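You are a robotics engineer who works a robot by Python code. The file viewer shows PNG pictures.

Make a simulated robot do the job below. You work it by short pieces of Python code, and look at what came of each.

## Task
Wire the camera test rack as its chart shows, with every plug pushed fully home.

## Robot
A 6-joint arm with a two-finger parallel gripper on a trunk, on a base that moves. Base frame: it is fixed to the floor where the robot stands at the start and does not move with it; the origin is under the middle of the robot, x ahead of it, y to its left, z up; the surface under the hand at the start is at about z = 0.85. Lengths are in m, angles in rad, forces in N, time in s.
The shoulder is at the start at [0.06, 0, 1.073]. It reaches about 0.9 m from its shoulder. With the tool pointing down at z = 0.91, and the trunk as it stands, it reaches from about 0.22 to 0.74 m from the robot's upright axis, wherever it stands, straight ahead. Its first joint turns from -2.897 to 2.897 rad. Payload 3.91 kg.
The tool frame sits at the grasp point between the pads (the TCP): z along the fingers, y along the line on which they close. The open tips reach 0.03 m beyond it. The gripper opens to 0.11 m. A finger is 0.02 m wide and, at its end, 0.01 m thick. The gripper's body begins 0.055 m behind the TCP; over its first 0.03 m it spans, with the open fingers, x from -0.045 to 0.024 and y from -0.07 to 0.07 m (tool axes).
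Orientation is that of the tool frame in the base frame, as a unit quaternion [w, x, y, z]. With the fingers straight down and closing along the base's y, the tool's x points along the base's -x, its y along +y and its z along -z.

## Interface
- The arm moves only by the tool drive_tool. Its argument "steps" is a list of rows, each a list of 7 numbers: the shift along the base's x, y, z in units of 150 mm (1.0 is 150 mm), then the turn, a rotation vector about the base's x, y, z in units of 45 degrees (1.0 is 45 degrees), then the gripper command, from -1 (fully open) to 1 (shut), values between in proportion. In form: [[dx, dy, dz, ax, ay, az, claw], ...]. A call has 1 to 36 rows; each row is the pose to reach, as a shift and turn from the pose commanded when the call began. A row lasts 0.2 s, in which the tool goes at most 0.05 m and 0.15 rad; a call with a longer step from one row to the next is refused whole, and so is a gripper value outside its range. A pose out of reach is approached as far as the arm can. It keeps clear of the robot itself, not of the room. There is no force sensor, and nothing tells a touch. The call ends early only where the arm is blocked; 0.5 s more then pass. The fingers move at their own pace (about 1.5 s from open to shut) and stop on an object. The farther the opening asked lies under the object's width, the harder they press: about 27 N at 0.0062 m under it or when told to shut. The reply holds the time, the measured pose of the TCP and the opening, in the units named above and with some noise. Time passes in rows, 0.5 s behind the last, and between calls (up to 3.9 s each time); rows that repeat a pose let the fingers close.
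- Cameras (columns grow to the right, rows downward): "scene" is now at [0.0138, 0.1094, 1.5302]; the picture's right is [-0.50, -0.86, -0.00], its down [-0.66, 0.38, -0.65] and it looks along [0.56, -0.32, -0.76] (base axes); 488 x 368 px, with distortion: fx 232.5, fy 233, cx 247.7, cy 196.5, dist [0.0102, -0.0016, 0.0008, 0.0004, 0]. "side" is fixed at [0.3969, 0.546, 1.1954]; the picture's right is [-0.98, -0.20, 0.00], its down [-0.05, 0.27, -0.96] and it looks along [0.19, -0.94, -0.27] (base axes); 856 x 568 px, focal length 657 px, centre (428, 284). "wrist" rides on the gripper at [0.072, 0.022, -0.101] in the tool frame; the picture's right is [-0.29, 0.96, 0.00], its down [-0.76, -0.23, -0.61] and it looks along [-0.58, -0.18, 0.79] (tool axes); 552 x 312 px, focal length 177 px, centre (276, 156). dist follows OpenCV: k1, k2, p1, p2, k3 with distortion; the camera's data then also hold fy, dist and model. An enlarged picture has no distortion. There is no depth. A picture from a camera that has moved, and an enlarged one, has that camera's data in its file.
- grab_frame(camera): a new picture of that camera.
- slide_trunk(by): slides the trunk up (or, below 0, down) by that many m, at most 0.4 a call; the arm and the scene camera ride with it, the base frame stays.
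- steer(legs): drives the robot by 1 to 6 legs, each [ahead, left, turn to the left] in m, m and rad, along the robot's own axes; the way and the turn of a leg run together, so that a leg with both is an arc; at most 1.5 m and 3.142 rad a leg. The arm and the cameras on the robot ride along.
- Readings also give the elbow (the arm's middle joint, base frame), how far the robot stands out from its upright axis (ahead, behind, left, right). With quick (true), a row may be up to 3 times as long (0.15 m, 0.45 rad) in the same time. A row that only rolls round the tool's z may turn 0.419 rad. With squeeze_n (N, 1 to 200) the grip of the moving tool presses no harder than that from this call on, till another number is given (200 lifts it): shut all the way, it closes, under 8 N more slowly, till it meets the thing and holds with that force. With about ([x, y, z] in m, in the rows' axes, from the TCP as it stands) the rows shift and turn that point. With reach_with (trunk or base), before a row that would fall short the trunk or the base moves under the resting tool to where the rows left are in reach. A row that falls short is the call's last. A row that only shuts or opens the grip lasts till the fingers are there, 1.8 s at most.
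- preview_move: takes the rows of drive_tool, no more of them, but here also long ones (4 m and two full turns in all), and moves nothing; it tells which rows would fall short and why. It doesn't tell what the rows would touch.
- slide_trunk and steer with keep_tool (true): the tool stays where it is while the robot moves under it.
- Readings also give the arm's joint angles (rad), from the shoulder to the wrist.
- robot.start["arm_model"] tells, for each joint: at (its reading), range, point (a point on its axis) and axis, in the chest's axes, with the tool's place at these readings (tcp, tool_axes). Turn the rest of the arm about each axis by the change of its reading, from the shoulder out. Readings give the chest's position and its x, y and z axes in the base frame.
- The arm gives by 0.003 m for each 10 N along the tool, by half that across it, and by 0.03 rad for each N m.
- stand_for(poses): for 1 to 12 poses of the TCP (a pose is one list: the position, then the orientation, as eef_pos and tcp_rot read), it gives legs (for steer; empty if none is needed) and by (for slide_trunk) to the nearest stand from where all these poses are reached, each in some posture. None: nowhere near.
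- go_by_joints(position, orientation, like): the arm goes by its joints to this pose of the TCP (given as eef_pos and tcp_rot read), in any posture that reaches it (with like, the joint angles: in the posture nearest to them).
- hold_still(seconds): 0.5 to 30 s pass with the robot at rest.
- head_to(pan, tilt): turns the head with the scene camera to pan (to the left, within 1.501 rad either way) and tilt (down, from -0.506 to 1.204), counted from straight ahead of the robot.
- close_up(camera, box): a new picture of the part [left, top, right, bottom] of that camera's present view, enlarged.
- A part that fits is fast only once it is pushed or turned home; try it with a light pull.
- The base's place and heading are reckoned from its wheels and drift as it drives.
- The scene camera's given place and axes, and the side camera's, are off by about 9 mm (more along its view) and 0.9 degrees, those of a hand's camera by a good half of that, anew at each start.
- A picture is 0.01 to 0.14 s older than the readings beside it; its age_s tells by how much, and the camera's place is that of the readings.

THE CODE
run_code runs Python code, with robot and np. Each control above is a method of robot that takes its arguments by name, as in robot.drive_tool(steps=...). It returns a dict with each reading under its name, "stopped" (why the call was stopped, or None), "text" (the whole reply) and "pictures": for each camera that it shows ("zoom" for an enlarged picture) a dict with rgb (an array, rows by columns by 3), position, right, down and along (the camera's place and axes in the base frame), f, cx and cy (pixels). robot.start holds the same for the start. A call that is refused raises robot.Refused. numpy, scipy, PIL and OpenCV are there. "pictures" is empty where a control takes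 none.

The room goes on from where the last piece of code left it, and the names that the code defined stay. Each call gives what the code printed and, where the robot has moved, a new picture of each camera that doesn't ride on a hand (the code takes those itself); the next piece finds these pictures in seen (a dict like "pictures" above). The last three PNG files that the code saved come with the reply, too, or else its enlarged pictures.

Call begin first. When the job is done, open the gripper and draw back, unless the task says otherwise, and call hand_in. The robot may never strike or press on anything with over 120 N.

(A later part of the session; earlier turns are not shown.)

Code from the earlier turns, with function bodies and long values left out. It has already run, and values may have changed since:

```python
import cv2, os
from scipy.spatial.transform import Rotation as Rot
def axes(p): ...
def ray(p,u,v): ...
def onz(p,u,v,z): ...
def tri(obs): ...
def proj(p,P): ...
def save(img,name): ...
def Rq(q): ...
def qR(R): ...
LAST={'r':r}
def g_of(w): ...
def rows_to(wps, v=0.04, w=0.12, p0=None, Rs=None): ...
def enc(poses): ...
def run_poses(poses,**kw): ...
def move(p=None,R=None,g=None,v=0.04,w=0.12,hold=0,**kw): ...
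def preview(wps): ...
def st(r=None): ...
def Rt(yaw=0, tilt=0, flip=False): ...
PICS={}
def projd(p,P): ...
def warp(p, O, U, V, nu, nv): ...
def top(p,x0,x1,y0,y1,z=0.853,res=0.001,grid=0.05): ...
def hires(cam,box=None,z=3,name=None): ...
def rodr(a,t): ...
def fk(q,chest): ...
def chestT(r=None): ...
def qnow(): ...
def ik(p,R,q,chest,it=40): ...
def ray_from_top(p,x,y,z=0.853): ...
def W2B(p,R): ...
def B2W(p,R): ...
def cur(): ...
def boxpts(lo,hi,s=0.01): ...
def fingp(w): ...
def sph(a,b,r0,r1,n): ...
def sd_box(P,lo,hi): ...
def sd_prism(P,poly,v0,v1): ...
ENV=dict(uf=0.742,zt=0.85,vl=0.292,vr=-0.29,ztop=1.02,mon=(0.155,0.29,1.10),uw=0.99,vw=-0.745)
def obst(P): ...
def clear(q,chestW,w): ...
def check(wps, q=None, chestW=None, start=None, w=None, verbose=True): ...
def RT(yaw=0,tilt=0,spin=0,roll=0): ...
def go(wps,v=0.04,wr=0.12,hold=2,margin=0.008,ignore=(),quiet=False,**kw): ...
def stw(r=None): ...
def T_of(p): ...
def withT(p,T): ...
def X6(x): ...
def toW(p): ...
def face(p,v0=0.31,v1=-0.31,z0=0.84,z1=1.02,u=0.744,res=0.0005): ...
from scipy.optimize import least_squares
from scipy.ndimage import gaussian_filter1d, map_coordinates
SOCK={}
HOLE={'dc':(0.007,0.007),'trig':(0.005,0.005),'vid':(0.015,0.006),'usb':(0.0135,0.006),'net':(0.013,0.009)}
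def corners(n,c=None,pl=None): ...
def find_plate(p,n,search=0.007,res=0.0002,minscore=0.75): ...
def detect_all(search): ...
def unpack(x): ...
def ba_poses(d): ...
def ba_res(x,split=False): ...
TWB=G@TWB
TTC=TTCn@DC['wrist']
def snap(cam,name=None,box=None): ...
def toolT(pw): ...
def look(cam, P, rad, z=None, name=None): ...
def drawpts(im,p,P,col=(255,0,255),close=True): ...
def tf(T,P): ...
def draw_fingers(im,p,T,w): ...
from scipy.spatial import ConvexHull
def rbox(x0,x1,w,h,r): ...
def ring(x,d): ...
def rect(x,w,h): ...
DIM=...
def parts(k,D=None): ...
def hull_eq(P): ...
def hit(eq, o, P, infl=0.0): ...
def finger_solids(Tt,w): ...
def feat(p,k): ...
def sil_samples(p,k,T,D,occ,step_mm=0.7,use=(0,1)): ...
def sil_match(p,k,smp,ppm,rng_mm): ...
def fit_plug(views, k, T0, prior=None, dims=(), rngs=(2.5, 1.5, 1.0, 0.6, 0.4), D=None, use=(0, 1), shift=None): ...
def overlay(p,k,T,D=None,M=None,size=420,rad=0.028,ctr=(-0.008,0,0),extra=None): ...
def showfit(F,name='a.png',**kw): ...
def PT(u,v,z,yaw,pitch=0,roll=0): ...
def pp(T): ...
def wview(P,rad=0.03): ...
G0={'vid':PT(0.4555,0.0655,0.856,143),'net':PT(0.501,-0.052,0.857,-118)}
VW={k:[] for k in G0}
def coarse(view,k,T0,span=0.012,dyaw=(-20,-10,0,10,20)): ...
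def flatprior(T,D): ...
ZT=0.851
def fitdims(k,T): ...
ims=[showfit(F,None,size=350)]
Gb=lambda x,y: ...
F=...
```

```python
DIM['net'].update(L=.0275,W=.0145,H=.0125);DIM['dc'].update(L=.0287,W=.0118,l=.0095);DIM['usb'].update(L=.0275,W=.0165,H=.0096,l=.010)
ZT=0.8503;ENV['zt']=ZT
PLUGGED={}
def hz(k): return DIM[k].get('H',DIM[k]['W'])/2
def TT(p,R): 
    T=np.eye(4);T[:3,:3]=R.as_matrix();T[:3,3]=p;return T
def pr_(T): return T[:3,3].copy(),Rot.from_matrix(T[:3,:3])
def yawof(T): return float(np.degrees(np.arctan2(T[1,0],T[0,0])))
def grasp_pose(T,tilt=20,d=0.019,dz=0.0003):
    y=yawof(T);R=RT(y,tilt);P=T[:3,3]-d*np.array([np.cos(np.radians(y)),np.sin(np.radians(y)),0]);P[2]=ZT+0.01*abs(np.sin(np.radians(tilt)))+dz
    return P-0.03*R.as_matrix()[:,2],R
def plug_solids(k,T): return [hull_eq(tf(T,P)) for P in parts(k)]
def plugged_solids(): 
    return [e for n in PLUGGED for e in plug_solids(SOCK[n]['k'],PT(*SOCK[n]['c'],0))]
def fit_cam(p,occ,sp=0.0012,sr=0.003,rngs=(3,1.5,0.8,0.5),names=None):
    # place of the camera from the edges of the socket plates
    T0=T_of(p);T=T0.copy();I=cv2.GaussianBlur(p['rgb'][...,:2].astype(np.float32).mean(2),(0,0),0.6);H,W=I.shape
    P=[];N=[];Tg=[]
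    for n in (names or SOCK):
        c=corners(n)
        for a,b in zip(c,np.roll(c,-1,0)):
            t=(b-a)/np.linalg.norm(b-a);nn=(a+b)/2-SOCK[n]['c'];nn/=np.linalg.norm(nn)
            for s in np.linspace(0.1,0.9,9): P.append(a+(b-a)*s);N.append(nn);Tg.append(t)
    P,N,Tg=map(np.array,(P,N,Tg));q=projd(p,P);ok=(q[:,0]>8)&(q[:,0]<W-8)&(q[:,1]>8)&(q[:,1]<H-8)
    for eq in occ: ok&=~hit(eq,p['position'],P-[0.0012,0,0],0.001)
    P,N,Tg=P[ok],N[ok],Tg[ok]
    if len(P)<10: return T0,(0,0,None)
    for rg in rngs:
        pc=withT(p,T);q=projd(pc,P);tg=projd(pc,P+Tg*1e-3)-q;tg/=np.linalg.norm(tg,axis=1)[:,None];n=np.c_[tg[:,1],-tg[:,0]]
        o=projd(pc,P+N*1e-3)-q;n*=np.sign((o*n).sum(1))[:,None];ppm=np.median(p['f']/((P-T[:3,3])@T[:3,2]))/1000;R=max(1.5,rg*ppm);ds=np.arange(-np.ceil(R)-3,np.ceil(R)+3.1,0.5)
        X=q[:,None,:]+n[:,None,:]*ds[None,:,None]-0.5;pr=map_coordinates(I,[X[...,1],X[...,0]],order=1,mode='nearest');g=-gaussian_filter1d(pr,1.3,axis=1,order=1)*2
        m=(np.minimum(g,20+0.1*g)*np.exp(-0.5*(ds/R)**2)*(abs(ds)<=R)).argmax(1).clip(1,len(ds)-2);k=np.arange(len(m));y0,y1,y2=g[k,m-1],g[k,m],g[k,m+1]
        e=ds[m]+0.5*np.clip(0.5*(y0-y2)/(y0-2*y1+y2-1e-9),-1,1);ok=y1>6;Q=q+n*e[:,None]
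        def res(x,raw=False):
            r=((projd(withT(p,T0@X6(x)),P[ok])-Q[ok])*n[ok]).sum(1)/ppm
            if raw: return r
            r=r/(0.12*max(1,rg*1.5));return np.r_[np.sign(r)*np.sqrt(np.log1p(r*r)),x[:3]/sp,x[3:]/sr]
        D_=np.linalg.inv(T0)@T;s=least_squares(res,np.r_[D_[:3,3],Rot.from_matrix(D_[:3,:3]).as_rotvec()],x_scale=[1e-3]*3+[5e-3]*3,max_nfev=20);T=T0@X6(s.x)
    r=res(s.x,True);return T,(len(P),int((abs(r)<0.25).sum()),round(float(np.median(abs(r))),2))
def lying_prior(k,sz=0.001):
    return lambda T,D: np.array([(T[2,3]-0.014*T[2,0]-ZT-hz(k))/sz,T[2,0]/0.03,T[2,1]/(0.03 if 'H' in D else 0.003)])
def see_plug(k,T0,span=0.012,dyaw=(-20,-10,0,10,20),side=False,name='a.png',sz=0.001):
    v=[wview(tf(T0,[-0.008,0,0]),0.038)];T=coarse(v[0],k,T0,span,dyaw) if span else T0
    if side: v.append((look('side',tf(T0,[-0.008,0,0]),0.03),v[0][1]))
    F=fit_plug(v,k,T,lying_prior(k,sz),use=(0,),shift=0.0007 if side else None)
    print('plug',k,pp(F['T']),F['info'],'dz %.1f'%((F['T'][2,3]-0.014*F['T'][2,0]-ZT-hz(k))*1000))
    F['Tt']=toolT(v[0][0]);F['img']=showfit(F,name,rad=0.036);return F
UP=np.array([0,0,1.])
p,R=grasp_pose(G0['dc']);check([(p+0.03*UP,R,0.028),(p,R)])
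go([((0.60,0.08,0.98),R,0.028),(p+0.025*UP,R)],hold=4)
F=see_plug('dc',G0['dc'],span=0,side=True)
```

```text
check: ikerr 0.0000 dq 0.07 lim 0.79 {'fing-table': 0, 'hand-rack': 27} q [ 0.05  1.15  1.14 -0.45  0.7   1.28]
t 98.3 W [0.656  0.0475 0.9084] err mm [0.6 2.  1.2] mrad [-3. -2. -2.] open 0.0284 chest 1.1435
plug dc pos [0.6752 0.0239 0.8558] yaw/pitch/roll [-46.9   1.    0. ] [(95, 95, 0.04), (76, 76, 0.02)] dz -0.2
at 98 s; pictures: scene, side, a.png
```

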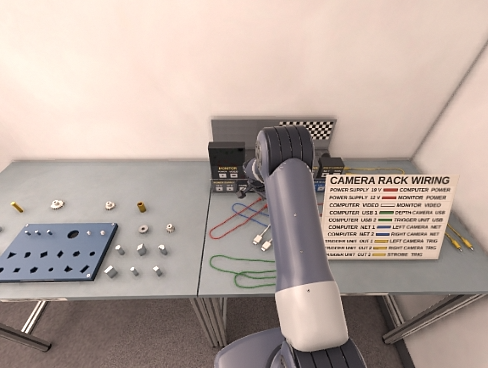

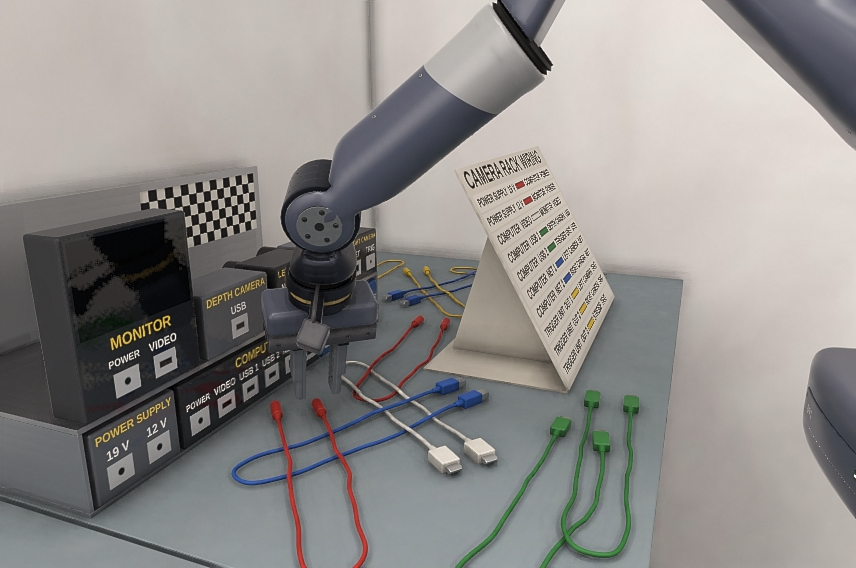

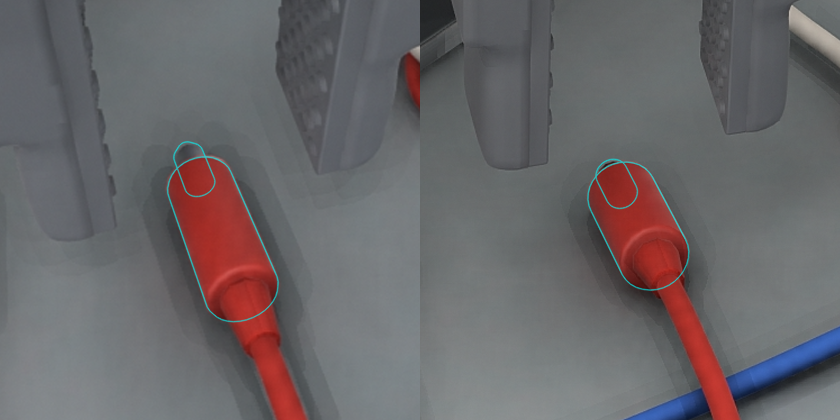

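```python
HELD={}
def tool_now(): 
    return toolT(toW(snap('wrist',box=[230,80,322,132])))
def held_prior(Tt,Tin=None,s=(0.002,0.06)):
    def f(T,D):
        M=np.linalg.inv(Tt)@T
        r=[(M[1,3]-0.019*M[1,0]-Y0)/0.0005,M[1,0]/0.015,M[1,2]/(0.02 if 'H' in D else 0.002)]
        if Tin is not None:
            E=np.linalg.inv(Tin)@M;r+=[E[0,3]/s[0],(E[2,3]-0.019*E[2,0])/s[0],E[2,0]/s[1]]
        return np.array(r)
    return f
Y0=0.0
def inhand(M):
    # depth of the fingertips' middle behind the plug's front, its height over the plug's axis, lean of the tool
    Mi=np.linalg.inv(M);c=tf(Mi,[0,0,0.03]);z=Mi[:3,2];y=Mi[:3,1]
    return 'd %.1f y %.1f h %.1f tilt %.1f yaw %.1f roll %.1f'%(-c[0]*1000,c[1]*1000,c[2]*1000,np.degrees(np.arctan2(z[0],-z[2])),np.degrees(-y[0]),np.degrees(y[2]))
def grab(k,T,tilt=20,d=0.019,lift=0.03,dz=0.0003,ignore=()):
    p,R=grasp_pose(T,tilt,d,dz);ig=('fing-table',)+tuple(ignore)
    go([(p+0.005*UP,R)],v=0.01,hold=3,ignore=ig,quiet=True,margin=0.004)
    Tt=tool_now();e=Tt[:3,3]-(p+0.005*UP);print('err before last 5 mm',np.round(e*1000,1))
    p2=p-np.clip(e,-0.002,0.002)*0.7
    go([(p2,R)],v=0.003,hold=3,ignore=ig,margin=0.004)
    Tt=tool_now();print('err at grasp',np.round((Tt[:3,3]-p)*1000,1))
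    r=move(g=1.0,hold=2);stw()
    HELD.clear();HELD.update(k=k,M=np.linalg.inv(Tt)@T);HELD['M'][1,3]=0.019*HELD['M'][1,0]
    if lift: go([(p2+lift*UP,R)],v=0.01,hold=3,ignore=ig,margin=0.004)
def see_held(side=True,rack=True,name='a.png',rngs=(2.5,1.5,1.0,0.6,0.4),s=(0.002,0.06),use=(0,),extra=None,quiet=False):
    k=HELD['k'];pc,Rc=cur();T=TT(pc,Rc)@HELD['M'];w=LAST['r']['opening'];c=tf(T,[-0.004,0,0])
    pw=look('wrist',c,0.02);inf=None;T_rep=T_of(pw)
    if rack:
        pr=look('wrist',c+[0.015,0,0.0],0.055);Tt=toolT(pr)
        Tc,inf=fit_cam(pr,finger_solids(Tt,w)+plug_solids(k,Tt@HELD['M'])+plugged_solids());pw=withT(pw,Tc)
    Tt=toolT(pw);T=Tt@HELD['M'];occ=finger_solids(Tt,w)+plugged_solids();v=[(pw,occ)]
    if side: v.append((look('side',tf(T,[-0.004,0,0]),0.02),occ))
    F=fit_plug(v,k,T,held_prior(Tt,HELD['M'],s),use=use,rngs=rngs,shift=None if (rack or not side) else 0.0007)
    F['Tt']=Tt;F['M']=np.linalg.inv(Tt)@F['T'];F['rep']=T_rep@np.linalg.inv(TTC)
    if not quiet: print('held',pp(F['T']),F['info'],'cam',inf,'|',inhand(F['M']),'| tool-cmd',np.round((Tt[:3,3]-pc)*1000,1),'sd',np.round(np.sqrt(np.diag(F['cov']))*1000,2))
    F['img']=showfit(F,name,extra=extra);return F
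grab('dc',F['T'])
F=see_held(rack=True)
```

```text
err before last 5 mm [ 1.1  1.3 -0.5]
t 100.7 W [0.6546 0.0439 0.8832] err mm [ 0.1 -0.5  0.6] mrad [-3. -2. -3.] open 0.0284 chest 1.1435
err at grasp [-0.3  0.8  1. ]
t 101.9 W [0.6549 0.0459 0.8825] err mm [ 0.5  1.5 -0.1] mrad [-4.  1. -2.] open 0.0105 chest 1.1435
t 103.2 W [0.654  0.0445 0.9132] err mm [-0.4  0.2  0.6] mrad [-4.  1. -2.] open 0.0105 chest 1.1435
held pos [0.6742 0.0225 0.8859] yaw/pitch/roll [-47.1   0.6  -0.1] [(10, 10, 0.02), (9, 9, 0.04)] cam (83, 83, 0.14) | d 19.4 y -0.0 h -1.6 tilt 20.6 yaw 0.0 roll 0.0 | tool-cmd [-0.5 -0.1  0.1] sd [ 0.39  0.13  0.25  2.    9.86 12.53]
at 103 s; pictures: scene, side, a.png
```

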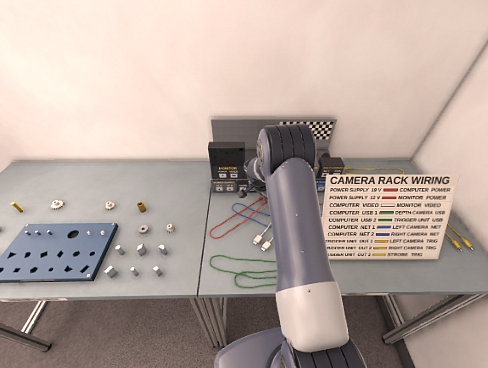

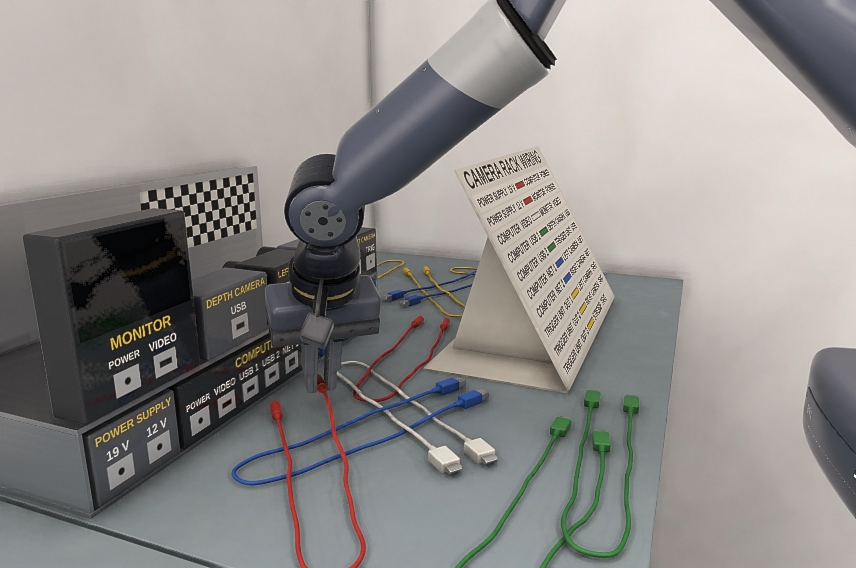

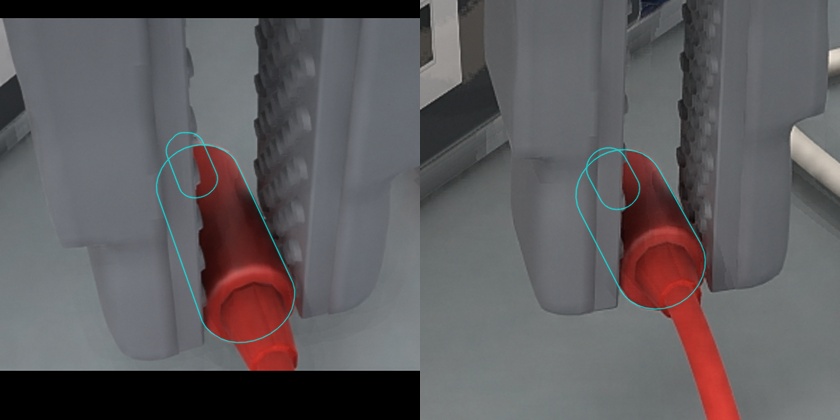

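```python
_hit=hit
def sil_samples(p,k,T,D,occ,step_mm=0.6,use=(0,1)):
    Ps=parts(k,D);Pw=[tf(T,P) for P in Ps];eqs=[hull_eq(P) for P in Pw];o=p['position'];out=[];H,W=p['rgb'].shape[:2]
    ppm=p['f']/((T[:3,3]-o)@p['along'])/1000
    for a in use:
        uv=projd(p,Pw[a]);h=ConvexHull(uv).vertices;h2=np.roll(h,-1);ln=np.linalg.norm(uv[h2]-uv[h],axis=1);cs=np.r_[0,np.cumsum(ln)]
        ss=np.arange(0.3,cs[-1],step_mm*ppm*(0.7 if a==1 else 1));e=np.searchsorted(cs,ss)-1;t=(ss-cs[e])/ln[e];i,j=h[e],h2[e]
        P=Pw[a][i]*(1-t[:,None])+Pw[a][j]*t[:,None];tg=(uv[j]-uv[i])/ln[e][:,None];n=np.c_[tg[:,1],-tg[:,0]]
        q=projd(p,P);ok=(q[:,0]>3)&(q[:,0]<W-3)&(q[:,1]>3)&(q[:,1]<H-3)
        for b in range(3):
            if b!=a: ok&=~hit(eqs[b],o,P,0.0004)
        if a==0: ok&=~hit(eqs[2],o,o+(P-o)*1.2,0.0005)
        dr=(P-o)/np.linalg.norm(P-o,axis=1)[:,None]
        for eq in occ: ok&=~hit(eq,o,P-0.004*dr,0.0004)&~hit(eq,o,P,-0.0004)
        out.append((a,i[ok],j[ok],t[ok],q[ok],n[ok]))
    return out,ppm
def target(n,gap,dv=0,dz=0,M=None):
    # tool pose that puts the held plug's tip gap metres before the socket's face
    k=HELD['k'];c=SOCK[n]['c'];return pr_(PT(c[0]-DIM[k]['l']-gap,c[1]+dv,c[2]+dz,0)@np.linalg.inv(HELD['M'] if M is None else M))
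def holeP(n):
    a,b=HOLE[SOCK[n]['k']];return (ring(0,a) if a==b else rect(0,a,b))+SOCK[n]['c']
HELD['M']=F['M']
p,R=target('19V',0.015);pc,Rc=cur()
go([(pc+[-0.02,0.01,0.03],Rc),(p+[-0.04,0,0.03],R),(p,R)],v=0.02,wr=0.08,hold=4)
F=see_held(use=(0,1),extra=[holeP('19V')])
```

```text
t 107.3 W [0.6875 0.2461 0.9036] err mm [ 1.5  1.6 -0. ] mrad [-3.  4. -4.] open 0.0104 chest 1.1435
held pos [0.7151 0.245  0.8771] yaw/pitch/roll [-1.4  1.4 -0.1] [(17, 16, 0.1), (41, 41, 0.05)] cam (47, 23, 0.4) | d 17.5 y -0.2 h -2.5 tilt 21.8 yaw 1.3 roll -0.0 | tool-cmd [ 1.   0.8 -0.5] sd [0.12 0.09 0.1  2.   3.32 3.13]
at 107 s; pictures: scene, side, a.png
```

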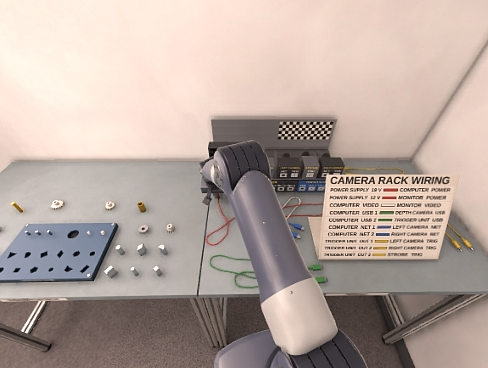

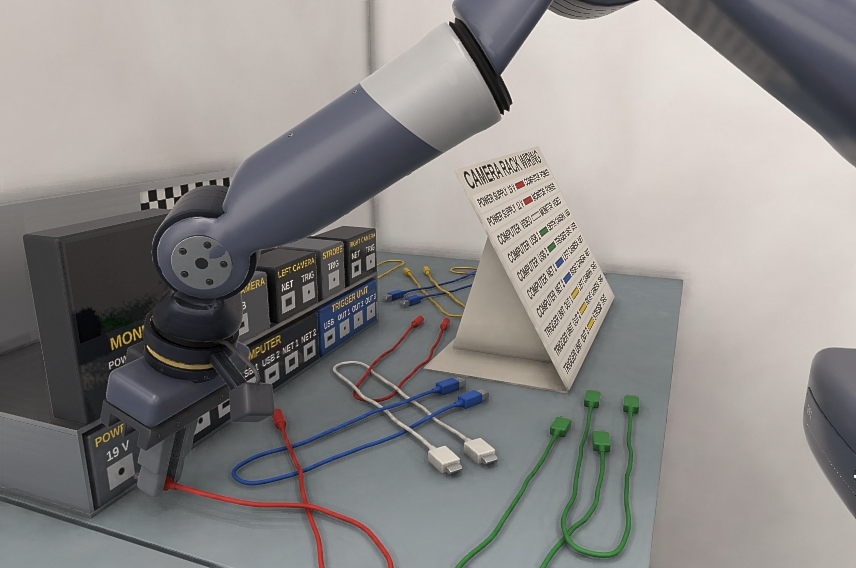

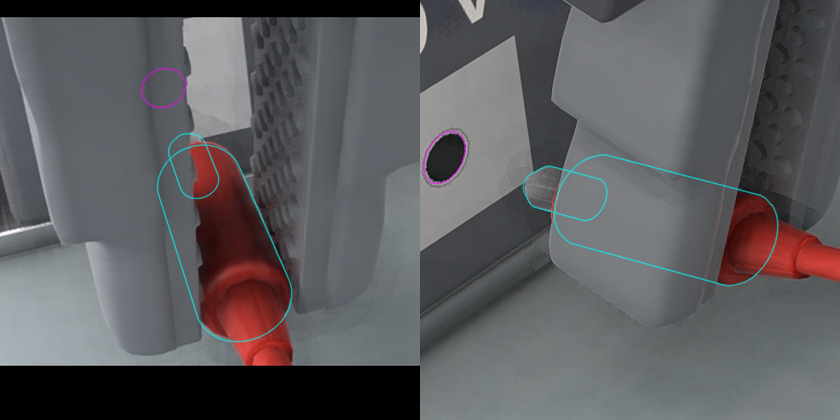

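```python
pc,Rc=cur();T=TT(pc,Rc)@HELD['M'];c=tf(T,[-0.004,0,0]);w=LAST['r']['opening']
pr=look('wrist',c+[0.015,0,0.0],0.055);Tt=toolT(pr)
Tc,inf=fit_cam(pr,finger_solids(Tt,w)+plug_solids('dc',Tt@HELD['M']));print(inf,pr['box'],(np.linalg.inv(T_of(pr))@Tc)[:3,3])
def draw_rack(p,s=2):
    im=cv2.resize(p['rgb'],None,fx=s,fy=s,interpolation=cv2.INTER_CUBIC);q=dict(p,f=p['f']*s,cx=p['cx']*s,cy=p['cy']*s)
    for n in SOCK:
        if np.abs(projd(q,corners(n))).max()<4000: drawpts(im,q,corners(n))
    return im,q
im,q=draw_rack(withT(pr,Tc));draw_fingers(im,q,toolT(q),w);save(im,'a.png')
```

```text
(47, 28, 0.2) [np.float64(190.37657810500338), np.float64(97.15158131172792), np.float64(386.4239935571629), np.float64(207.9609900455572)] [-0. -0. -0.]
at 107 s; pictures: a.png
```

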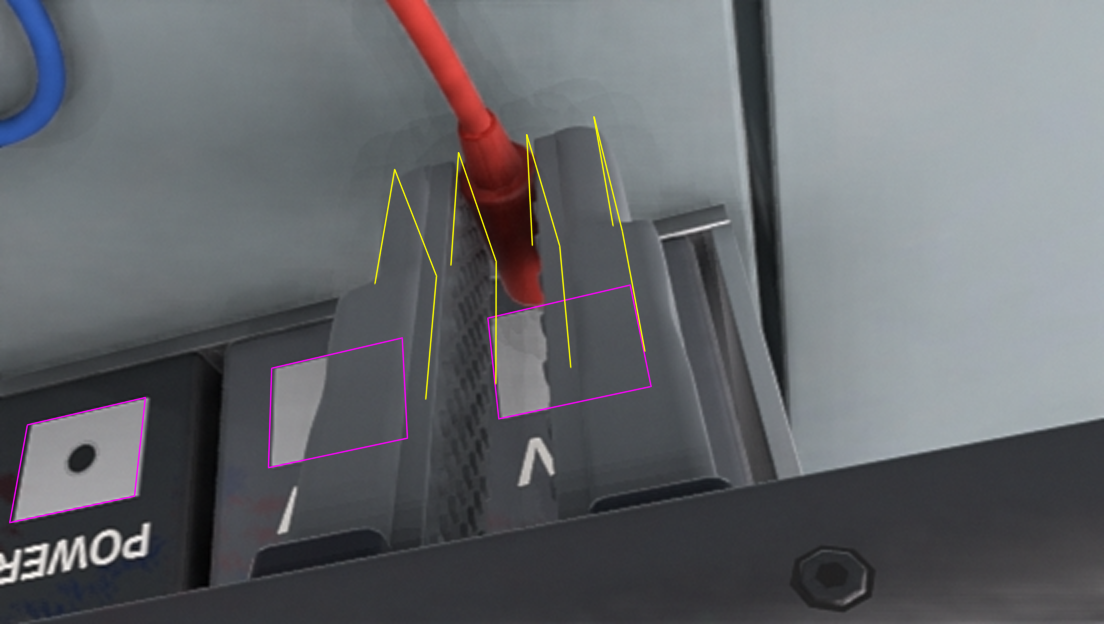

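```python
def fit_cam(p,occ,sp=0.0012,sr=0.003,rngs=(3,1.5,0.8,0.5),names=None,T1=None):
    T0=T_of(p);T=T0.copy() if T1 is None else T1.copy();I=cv2.GaussianBlur(p['rgb'][...,:2].astype(np.float32).mean(2),(0,0),0.6);H,W=I.shape
    P=[];N=[];Tg=[]
    for n in (names or SOCK):
        c=corners(n)
        for a,b in zip(c,np.roll(c,-1,0)):
            t=(b-a)/np.linalg.norm(b-a);nn=(a+b)/2-SOCK[n]['c'];nn/=np.linalg.norm(nn)
            for s in np.linspace(0.1,0.9,9): P.append(a+(b-a)*s);N.append(nn);Tg.append(t)
    P,N,Tg=map(np.array,(P,N,Tg));q=projd(withT(p,T),P);ok=(q[:,0]>8)&(q[:,0]<W-8)&(q[:,1]>8)&(q[:,1]<H-8)
    for eq in occ: ok&=~hit(eq,T[:3,3],P-[0.0012,0,0],0.001)
    P,N,Tg=P[ok],N[ok],Tg[ok]
    if len(P)<10: return T0,(0,0,None)
    for rg in rngs:
        pc=withT(p,T);q=projd(pc,P);tg=projd(pc,P+Tg*1e-3)-q;tg/=np.linalg.norm(tg,axis=1)[:,None];n=np.c_[tg[:,1],-tg[:,0]]
        o=projd(pc,P+N*1e-3)-q;n*=np.sign((o*n).sum(1))[:,None];ppm=np.median(p['f']/((P-T[:3,3])@T[:3,2]))/1000;R=max(1.5,rg*ppm);ds=np.arange(-np.ceil(R)-3,np.ceil(R)+3.1,0.5)
        X=q[:,None,:]+n[:,None,:]*ds[None,:,None]-0.5;pr=map_coordinates(I,[X[...,1],X[...,0]],order=1,mode='nearest');g=-gaussian_filter1d(pr,1.3,axis=1,order=1)*2
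        m=(np.minimum(g,20+0.1*g)*np.exp(-0.5*(ds/R)**2)*(abs(ds)<=R)).argmax(1).clip(1,len(ds)-2);k=np.arange(len(m));y0,y1,y2=g[k,m-1],g[k,m],g[k,m+1]
        e=ds[m]+0.5*np.clip(0.5*(y0-y2)/(y0-2*y1+y2-1e-9),-1,1);ok=y1>6;Q=q+n*e[:,None]
        def res(x,raw=False):
            Tn=T@X6(x);r=((projd(withT(p,Tn),P[ok])-Q[ok])*n[ok]).sum(1)/ppm
            if raw: return r
            E=np.linalg.inv(T0)@Tn;r=r/(0.12*max(1,rg*1.5));return np.r_[np.sign(r)*np.sqrt(np.log1p(r*r)),E[:3,3]/sp,Rot.from_matrix(E[:3,:3]).as_rotvec()/sr]
        s=least_squares(res,np.zeros(6),x_scale=[1e-3]*3+[5e-3]*3,max_nfev=20);r=res(s.x,True);T=T@X6(s.x)
    return T,(len(P),int((abs(r)<0.25).sum()),round(float(np.median(abs(r))),2))
def locate(band=(0,96,552,200)):
    pr=toW(hires('wrist',band,3));Tt=toolT(pr);w=LAST['r']['opening']
    occ=finger_solids(Tt,w)+plugged_solids()+(plug_solids(HELD['k'],Tt@HELD['M']) if HELD else [])
    Tc,inf=fit_cam(pr,occ);LAST['loc']=withT(pr,Tc);return Tc,inf,T_of(pr)
def see_held(side=True,rack=True,name='a.png',rngs=(2.5,1.5,1.0,0.6,0.4),s=(0.002,0.06),use=(0,),extra=None,quiet=False):
    k=HELD['k'];pc,Rc=cur();T=TT(pc,Rc)@HELD['M'];w=LAST['r']['opening'];c=tf(T,[-0.012,0,0])
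    pw=look('wrist',c,0.02);inf=None;T_rep=T_of(pw)
    if rack: Tc,inf,_=locate();pw=withT(pw,Tc)
    Tt=toolT(pw);T=Tt@HELD['M'];occ=finger_solids(Tt,w)+plugged_solids();v=[(pw,occ)]
    if side: v.append((look('side',tf(T,[-0.004,0,0]),0.02),occ))
    F=fit_plug(v,k,T,held_prior(Tt,HELD['M'],s),use=use,rngs=rngs,shift=None if (rack or not side) else 0.0007)
    F['Tt']=Tt;F['M']=np.linalg.inv(Tt)@F['T'];F['rep']=T_rep@np.linalg.inv(TTC)
    if not quiet: print('held',pp(F['T']),F['info'],'cam',inf,'|',inhand(F['M']),'| tool-cmd',np.round((Tt[:3,3]-pc)*1000,1),'rep-cmd',np.round((F['rep'][:3,3]-pc)*1000,1))
    F['img']=showfit(F,name,extra=extra);return F
F=see_held(use=(0,),extra=[holeP('19V')]);a=F['img']
F=see_held(use=(0,1),extra=[holeP('19V')]);save(np.vstack([a,F['img']]),'a.png')
```

```text
held pos [0.7159 0.2449 0.877 ] yaw/pitch/roll [-0.1  0.1 -0.1] [(20, 20, 0.03), (19, 19, 0.04)] cam (138, 138, 0.03) | d 18.9 y -0.0 h -1.9 tilt 20.6 yaw -0.1 roll 0.0 | tool-cmd [ 0.4  0.5 -0.3] rep-cmd [ 1.   0.8 -0.5]
held pos [0.7157 0.2445 0.8766] yaw/pitch/roll [-1.2  1.2 -0.1] [(20, 20, 0.04), (42, 42, 0.05)] cam (138, 138, 0.03) | d 18.7 y 0.0 h -1.9 tilt 21.7 yaw 1.0 roll -0.0 | tool-cmd [ 0.4  0.5 -0.3] rep-cmd [ 1.   0.8 -0.5]
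at 107 s; pictures: a.png
```

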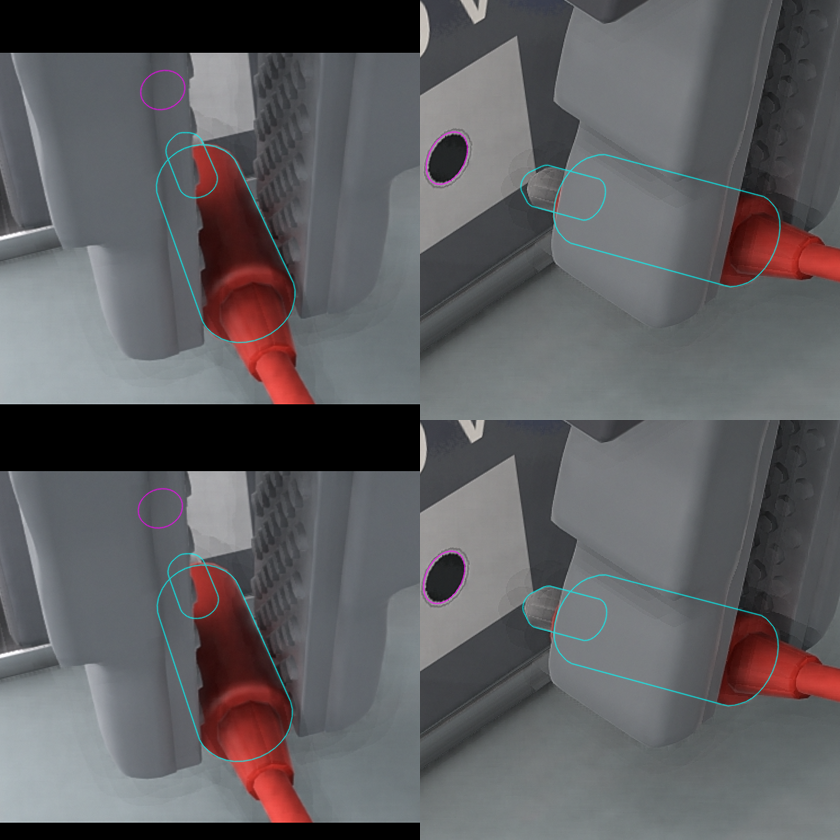

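```python
v=[(p_,finger_solids(F['Tt'],LAST['r']['opening'])) for p_,_,_ in F['Ms']]
F2=fit_plug(v,'dc',F['Tt']@HELD['M'],held_prior(F['Tt'],HELD['M']),dims=('l',),rngs=(1.5,1,0.6,0.4));print(pp(F2['T']),F2['D']['l'],F2['info'])
def tip_err(F,n):
    k=HELD['k'];t=tf(F['T'],[DIM[k]['l'],0,0]);return t-SOCK[n]['c']
def nudge(F,n,gap,rot=True,v=0.003,hold=3,gain=1.0):
    # move so that the measured plug comes onto the socket's axis with its tip gap before the face
    k=HELD['k'];l=DIM[k]['l'];pc,Rc=cur();T=F['T'];t=tf(T,[l,0,0]);rv=Rot.from_matrix(T[:3,:3].T).as_rotvec()
    if 'H' not in DIM[k]: rv[0]=0
    rv=np.where(abs(rv)>np.radians(0.7),rv,0) if rot else np.zeros(3)
    dR=Rot.from_rotvec(rv);dt=SOCK[n]['c']-[gap,0,0]-t;dt[1:]*=gain;p=t+dt+dR.apply(pc-t)
    return go([(p,dR*Rc)],v=v,wr=0.03,hold=hold,margin=0.002,quiet=True)
F=see_held(quiet=True);HELD['M']=F['M']
nudge(F,'19V',0.002)
F=see_held(extra=[holeP('19V')]);print('tip err',tip_err(F,'19V')*1000)
```

```text
pos [0.7159 0.2449 0.877 ] yaw/pitch/roll [-0.1  0.2 -0.1] 0.008574484655395351 [(20, 20, 0.03), (43, 43, 0.04)]
held pos [0.7287 0.2445 0.8768] yaw/pitch/roll [-0.2  0.3 -0.1] [(22, 22, 0.04), (16, 16, 0.03)] cam (165, 165, 0.02) | d 19.0 y -0.0 h -1.8 tilt 20.8 yaw -0.0 roll 0.0 | tool-cmd [ 0.1  0.5 -0.4] rep-cmd [ 1.   0.1 -0.3]
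tip err [-2.2586 -0.0296 -0.3187]
at 109 s; pictures: scene, side, a.png
```

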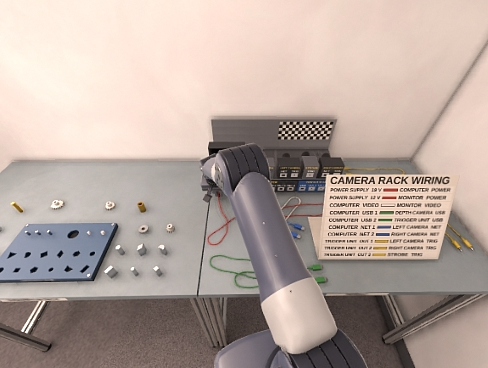

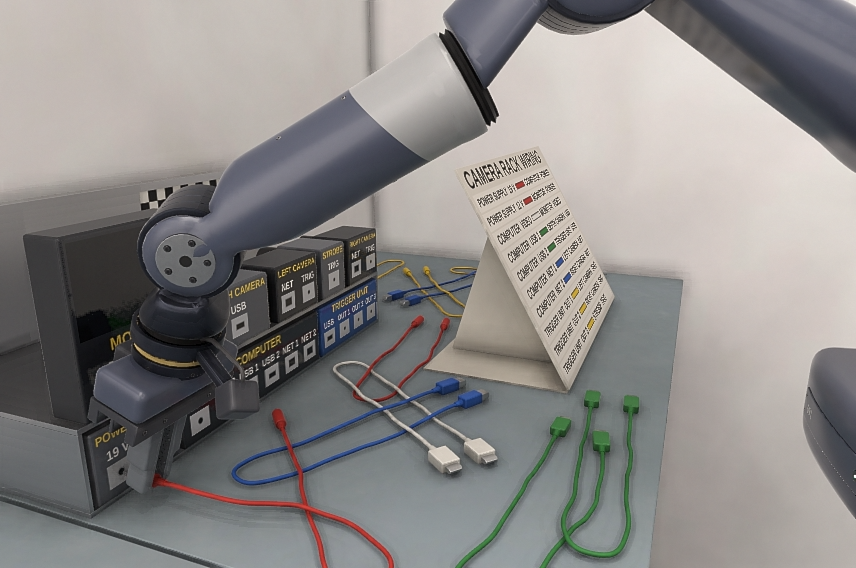

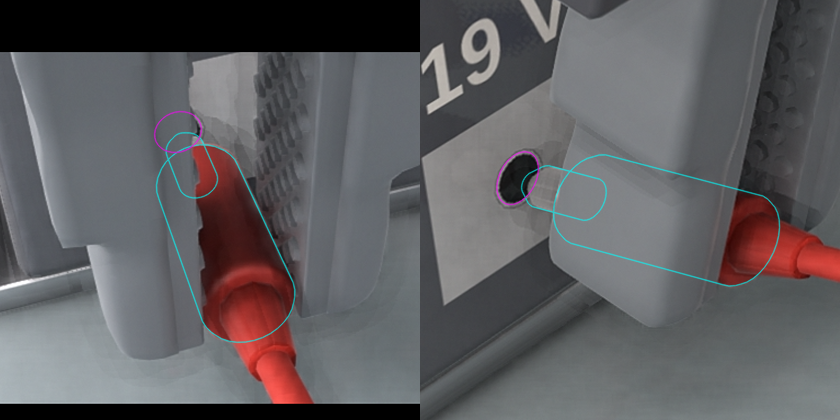

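```python
DIM['dc']['l']=0.0086
def shift(d,v=0.002,hold=2,margin=0.001,ignore=()):
    pc,Rc=cur();return go([(pc+np.array(d,float),Rc)],v=v,hold=hold,margin=margin,quiet=True,ignore=ignore)
def report(n,**kw):
    F=see_held(extra=[holeP(n)],quiet=True,name=None,**kw);pc,_=cur()
    print('  front-face %s  ypr %s %s | %s | tool-cmd %s open %.4f'%(np.round((F['T'][:3,3]-SOCK[n]['c'])*1000,1),np.round(Rot.from_matrix(F['T'][:3,:3]).as_euler('ZYX',degrees=True),1),F['info'],inhand(F['M']),np.round((F['Tt'][:3,3]-pc)*1000,1),LAST['r']['opening']))
    return F
ims=[]
shift([0.007,0,0.0003]);F=report('19V');ims.append(F['img'])
if F['T'][0,3]>0.7345:
    shift([0.0048,0,0]);F=report('19V');ims.append(F['img'])
    shift([0.002,0,0]);F=report('19V');ims.append(F['img'])
save(np.vstack(ims),'a.png')
```

```text
front-face [-6.3  0.3  0.3]  ypr [ 0.2  0.4 -0.1] [(21, 21, 0.04), (17, 17, 0.03)] | d 18.9 y -0.0 h -1.9 tilt 20.7 yaw -0.3 roll -0.0 | tool-cmd [-1.4  0.7 -0.2] open 0.0105
at 110 s; pictures: scene, side, a.png
```

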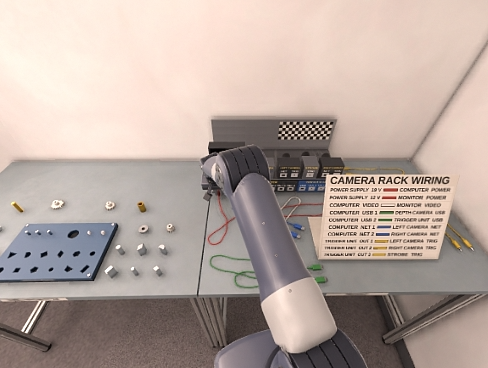

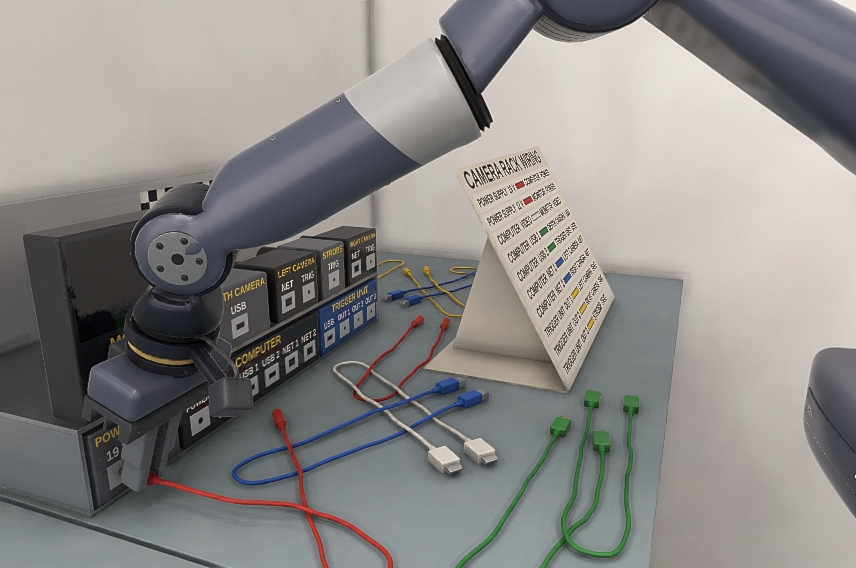

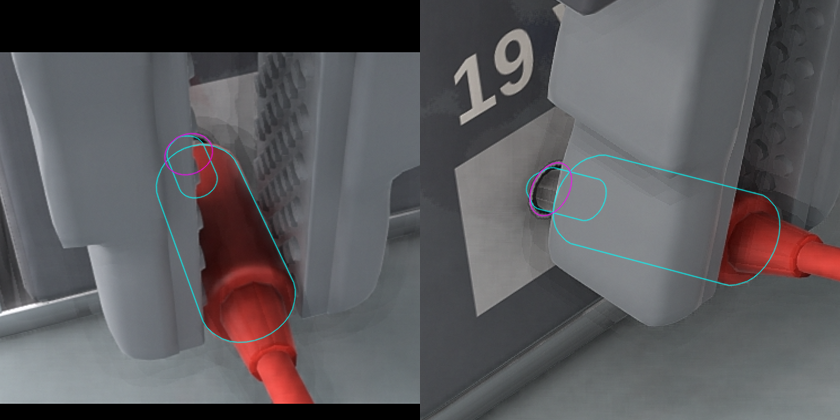

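```python
ims=[];u0=F['T'][0,3]
for s_ in (0.003,0.003,0.002):
    shift([s_,0,0],hold=3);F=report('19V');ims.append(F['img'])
    if F['T'][0,3]-u0<0.3*s_: break
    u0=F['T'][0,3]
save(ims[-1],'a.png')
```

```text
front-face [-4.7  0.3  0.2]  ypr [ 0.1  0.7 -0.1] [(22, 22, 0.04), (16, 16, 0.03)] | d 18.9 y -0.0 h -1.8 tilt 20.8 yaw -0.2 roll 0.0 | tool-cmd [-2.7  0.7 -0.1] open 0.0105
  front-face [-3.4  0.3  0.3]  ypr [-0.   0.9 -0.1] [(20, 20, 0.03), (18, 18, 0.03)] | d 18.9 y -0.0 h -1.8 tilt 20.7 yaw -0.2 roll -0.0 | tool-cmd [-4.3  0.8  0.1] open 0.0104
  front-face [-0.1  0.3  0.3]  ypr [ 0.   0.7 -0.1] [(20, 20, 0.05), (18, 18, 0.03)] | d 18.9 y -0.1 h -1.9 tilt 20.7 yaw -0.2 roll -0.0 | tool-cmd [-3.   0.8 -0. ] open 0.0104
at 114 s; pictures: scene, side, a.png
```

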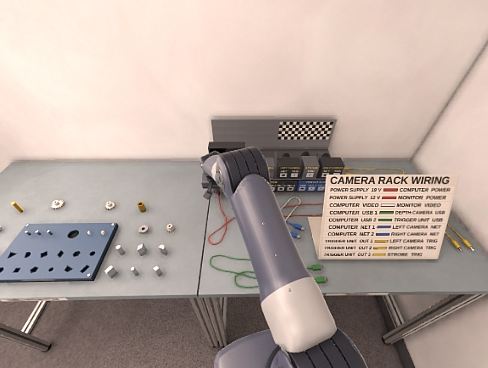

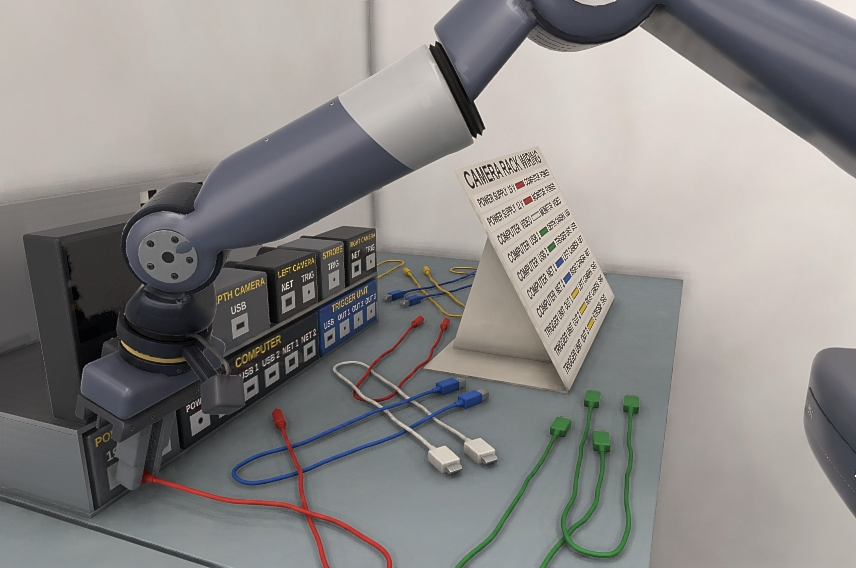

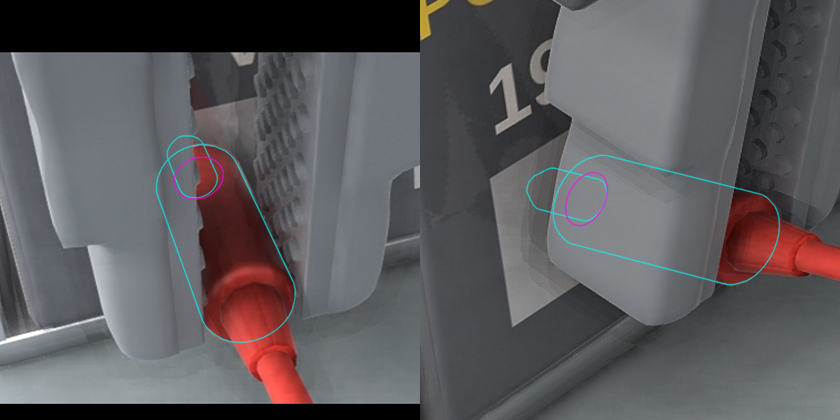

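```python
shift([0.0015,0,0],hold=3);F=report('19V')
shift([-0.0045,0,0],hold=3);F=report('19V')
shift([-0.001,0,0],hold=3);F=report('19V')
shift([0.003,0,0],hold=3);F=report('19V')
shift([-0.0015,0,0],hold=2)
def release(n,extra=0.009):
    k=HELD['k'];w=DIM[k]['W']+extra;move(g=g_of(w),hold=3);PLUGGED[n]=True;HELD.clear()
    pc,Rc=cur();z=Rc.as_matrix()[:,2]
    go([(pc-0.02*z+[-0.002,0,0],Rc),(pc-0.02*z+[-0.02,0,0.012],Rc)],v=0.008,hold=3,margin=0.001)
def verify(n,side=True,name='a.png',loc=True):
    k=SOCK[n]['k'];T=PT(*SOCK[n]['c'],0);c=tf(T,[-0.012,0,0]);pw=look('wrist',c,0.02);inf=None
    if loc: Tc,inf,_=locate();pw=withT(pw,Tc)
    was=PLUGGED.pop(n,None);occ=finger_solids(toolT(pw),LAST['r']['opening'])+plugged_solids()
    if was: PLUGGED[n]=was
    v=[(pw,occ)]+([(look('side',c,0.02),occ)] if side else [])
    pr=lambda T_,D: np.r_[(T_[1:3,3]-T[1:3,3])/0.0005,T_[1,0]/0.05,T_[2,0]/0.05,T_[2,1]/(0.05 if 'H' in D else 0.002)]
    F=fit_plug(v,k,T,pr,use=(0,));print(n,'front-face mm',np.round((F['T'][:3,3]-T[:3,3])*1000,2),'ypr',np.round(Rot.from_matrix(F['T'][:3,:3]).as_euler('ZYX',degrees=True),1),F['info'],inf)
    F['img']=np.hstack([overlay(p,None,T,size=380,rad=0.024) for p,_ in v]+[overlay(v[-1][0],k,F['T'],size=380,rad=0.024)])
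    if name: save(F['img'],name)
    return F
release('19V');F=verify('19V')
```

```text
front-face [0.5 0.3 0.3]  ypr [ 0.   0.7 -0.1] [(20, 20, 0.04), (17, 17, 0.03)] | d 18.9 y -0.0 h -1.8 tilt 20.6 yaw -0.2 roll -0.0 | tool-cmd [-3.9  0.8  0. ] open 0.0104
  front-face [0.5 0.3 0.3]  ypr [0.2 0.2 0. ] [(19, 19, 0.05), (17, 17, 0.04)] | d 18.9 y -0.1 h -1.9 tilt 20.6 yaw -0.2 roll -0.0 | tool-cmd [ 0.4  0.6 -0.2] open 0.0104
  front-face [0.5 0.3 0.3]  ypr [ 0.1  0.1 -0. ] [(19, 19, 0.04), (17, 17, 0.04)] | d 18.9 y -0.0 h -1.8 tilt 20.5 yaw -0.3 roll -0.0 | tool-cmd [ 1.4  0.7 -0.3] open 0.0104
  front-face [0.5 0.3 0.3]  ypr [ 0.1  0.3 -0.1] [(19, 19, 0.04), (17, 17, 0.03)] | d 18.9 y -0.1 h -1.8 tilt 20.6 yaw -0.2 roll -0.0 | tool-cmd [-1.5  0.8 -0.2] open 0.0104
t 122.0 W [0.6835 0.2435 0.9345] err mm [-1.2 -0.6 -0.2] mrad [ 1.  4. -2.] open 0.0206 chest 1.1423
19V front-face mm [0.45 0.25 0.23] ypr [ 0.1  0.3 -0. ] [(61, 61, 0.04), (113, 113, 0.05)] (290, 290, 0.03)
at 122 s; pictures: scene, side, a.png
```

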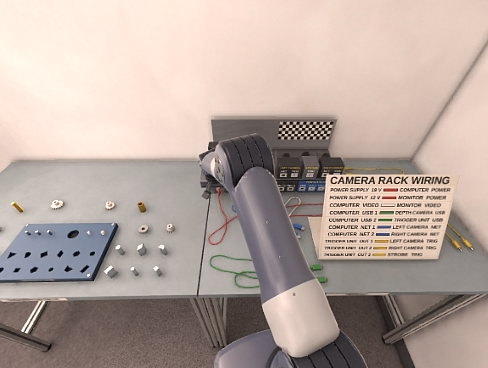

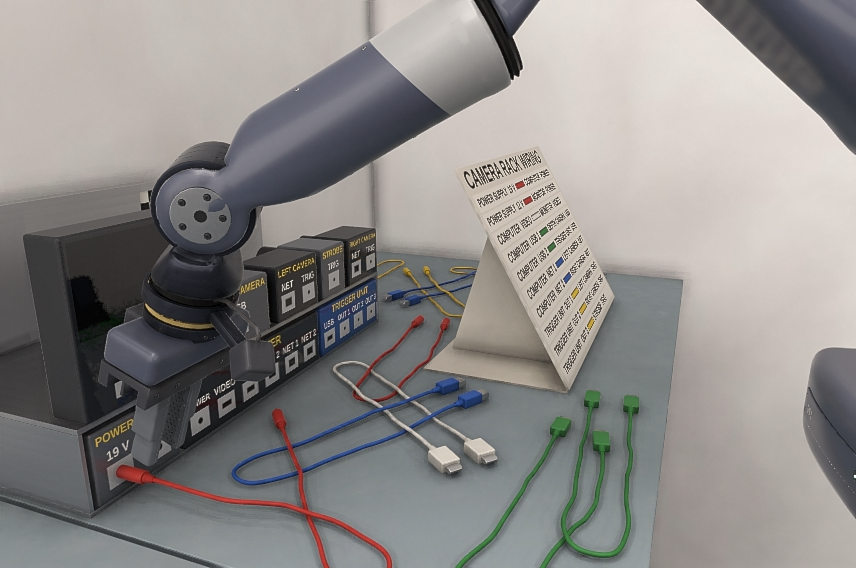

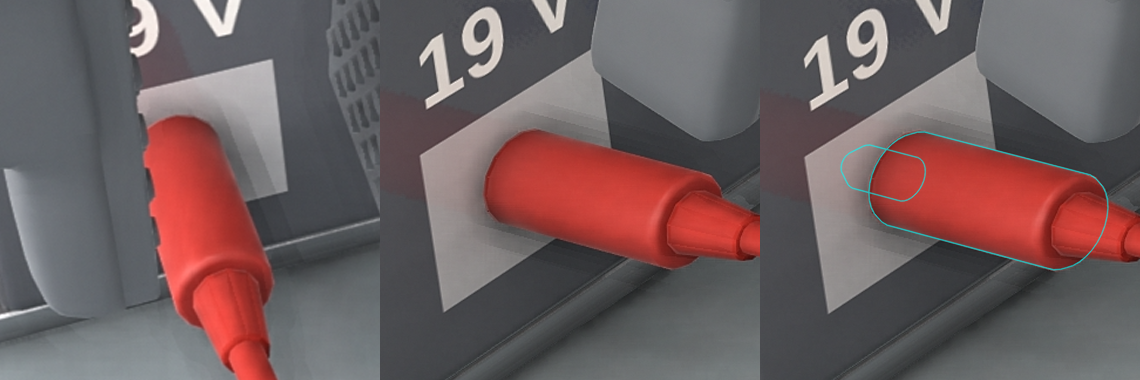

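```python
T=PT(0.717,0.045,0.856,-47)
go([((0.655,0.20,0.96),RT(0,20),0.04),((0.665,0.08,0.93),RT(-22,20))],hold=4)
F=see_plug('dc',T,span=0.02,side=True);T=F['T']
for y in (0,10,15,20,25):
    T2=T@PT(-0.017,0,0,y)@PT(0.017,0,0,0);print(y,end='');check([grasp_pose(T2)],w=0.03)
```

```text
t 124.1 W [0.666  0.081  0.9309] err mm [1.  1.  0.9] mrad [-3.  5.  5.] open 0.0398 chest 1.1434
plug dc pos [0.7013 0.0643 0.8563] yaw/pitch/roll [-47.2  -0.3   0. ] [(105, 105, 0.04), (89, 89, 0.03)] dz 0.1
0  check: ikerr 0.0000 dq 0.13 lim 0.84 {'fing-table': 0, 'hand-rack': 1, 'fing-rack': 26, 'arm-rack': 46} q [-0.01  1.22  0.98 -0.42  0.8   1.29]
10  check: ikerr 0.0000 dq 0.13 lim 0.87 {'fing-table': 0, 'hand-rack': 11, 'fing-rack': 28} q [ 0.    1.19  1.04 -0.4   0.71  1.11]
15  check: ikerr 0.0000 dq 0.09 lim 0.88 {'fing-table': 0, 'hand-rack': 16, 'fing-rack': 30} q [ 0.01  1.18  1.07 -0.38  0.67  1.01]
20  check: ikerr 0.0000 dq 0.05 lim 0.89 {'fing-table': 0, 'hand-rack': 22, 'fing-rack': 31} q [ 0.02  1.17  1.09 -0.35  0.63  0.9 ]
25  check: ikerr 0.0000 dq 0.04 lim 0.90 {'fing-table': 0, 'hand-rack': 27, 'fing-rack': 33} q [ 0.03  1.16  1.11 -0.32  0.59  0.78]
at 124 s; pictures: scene, side, a.png
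```

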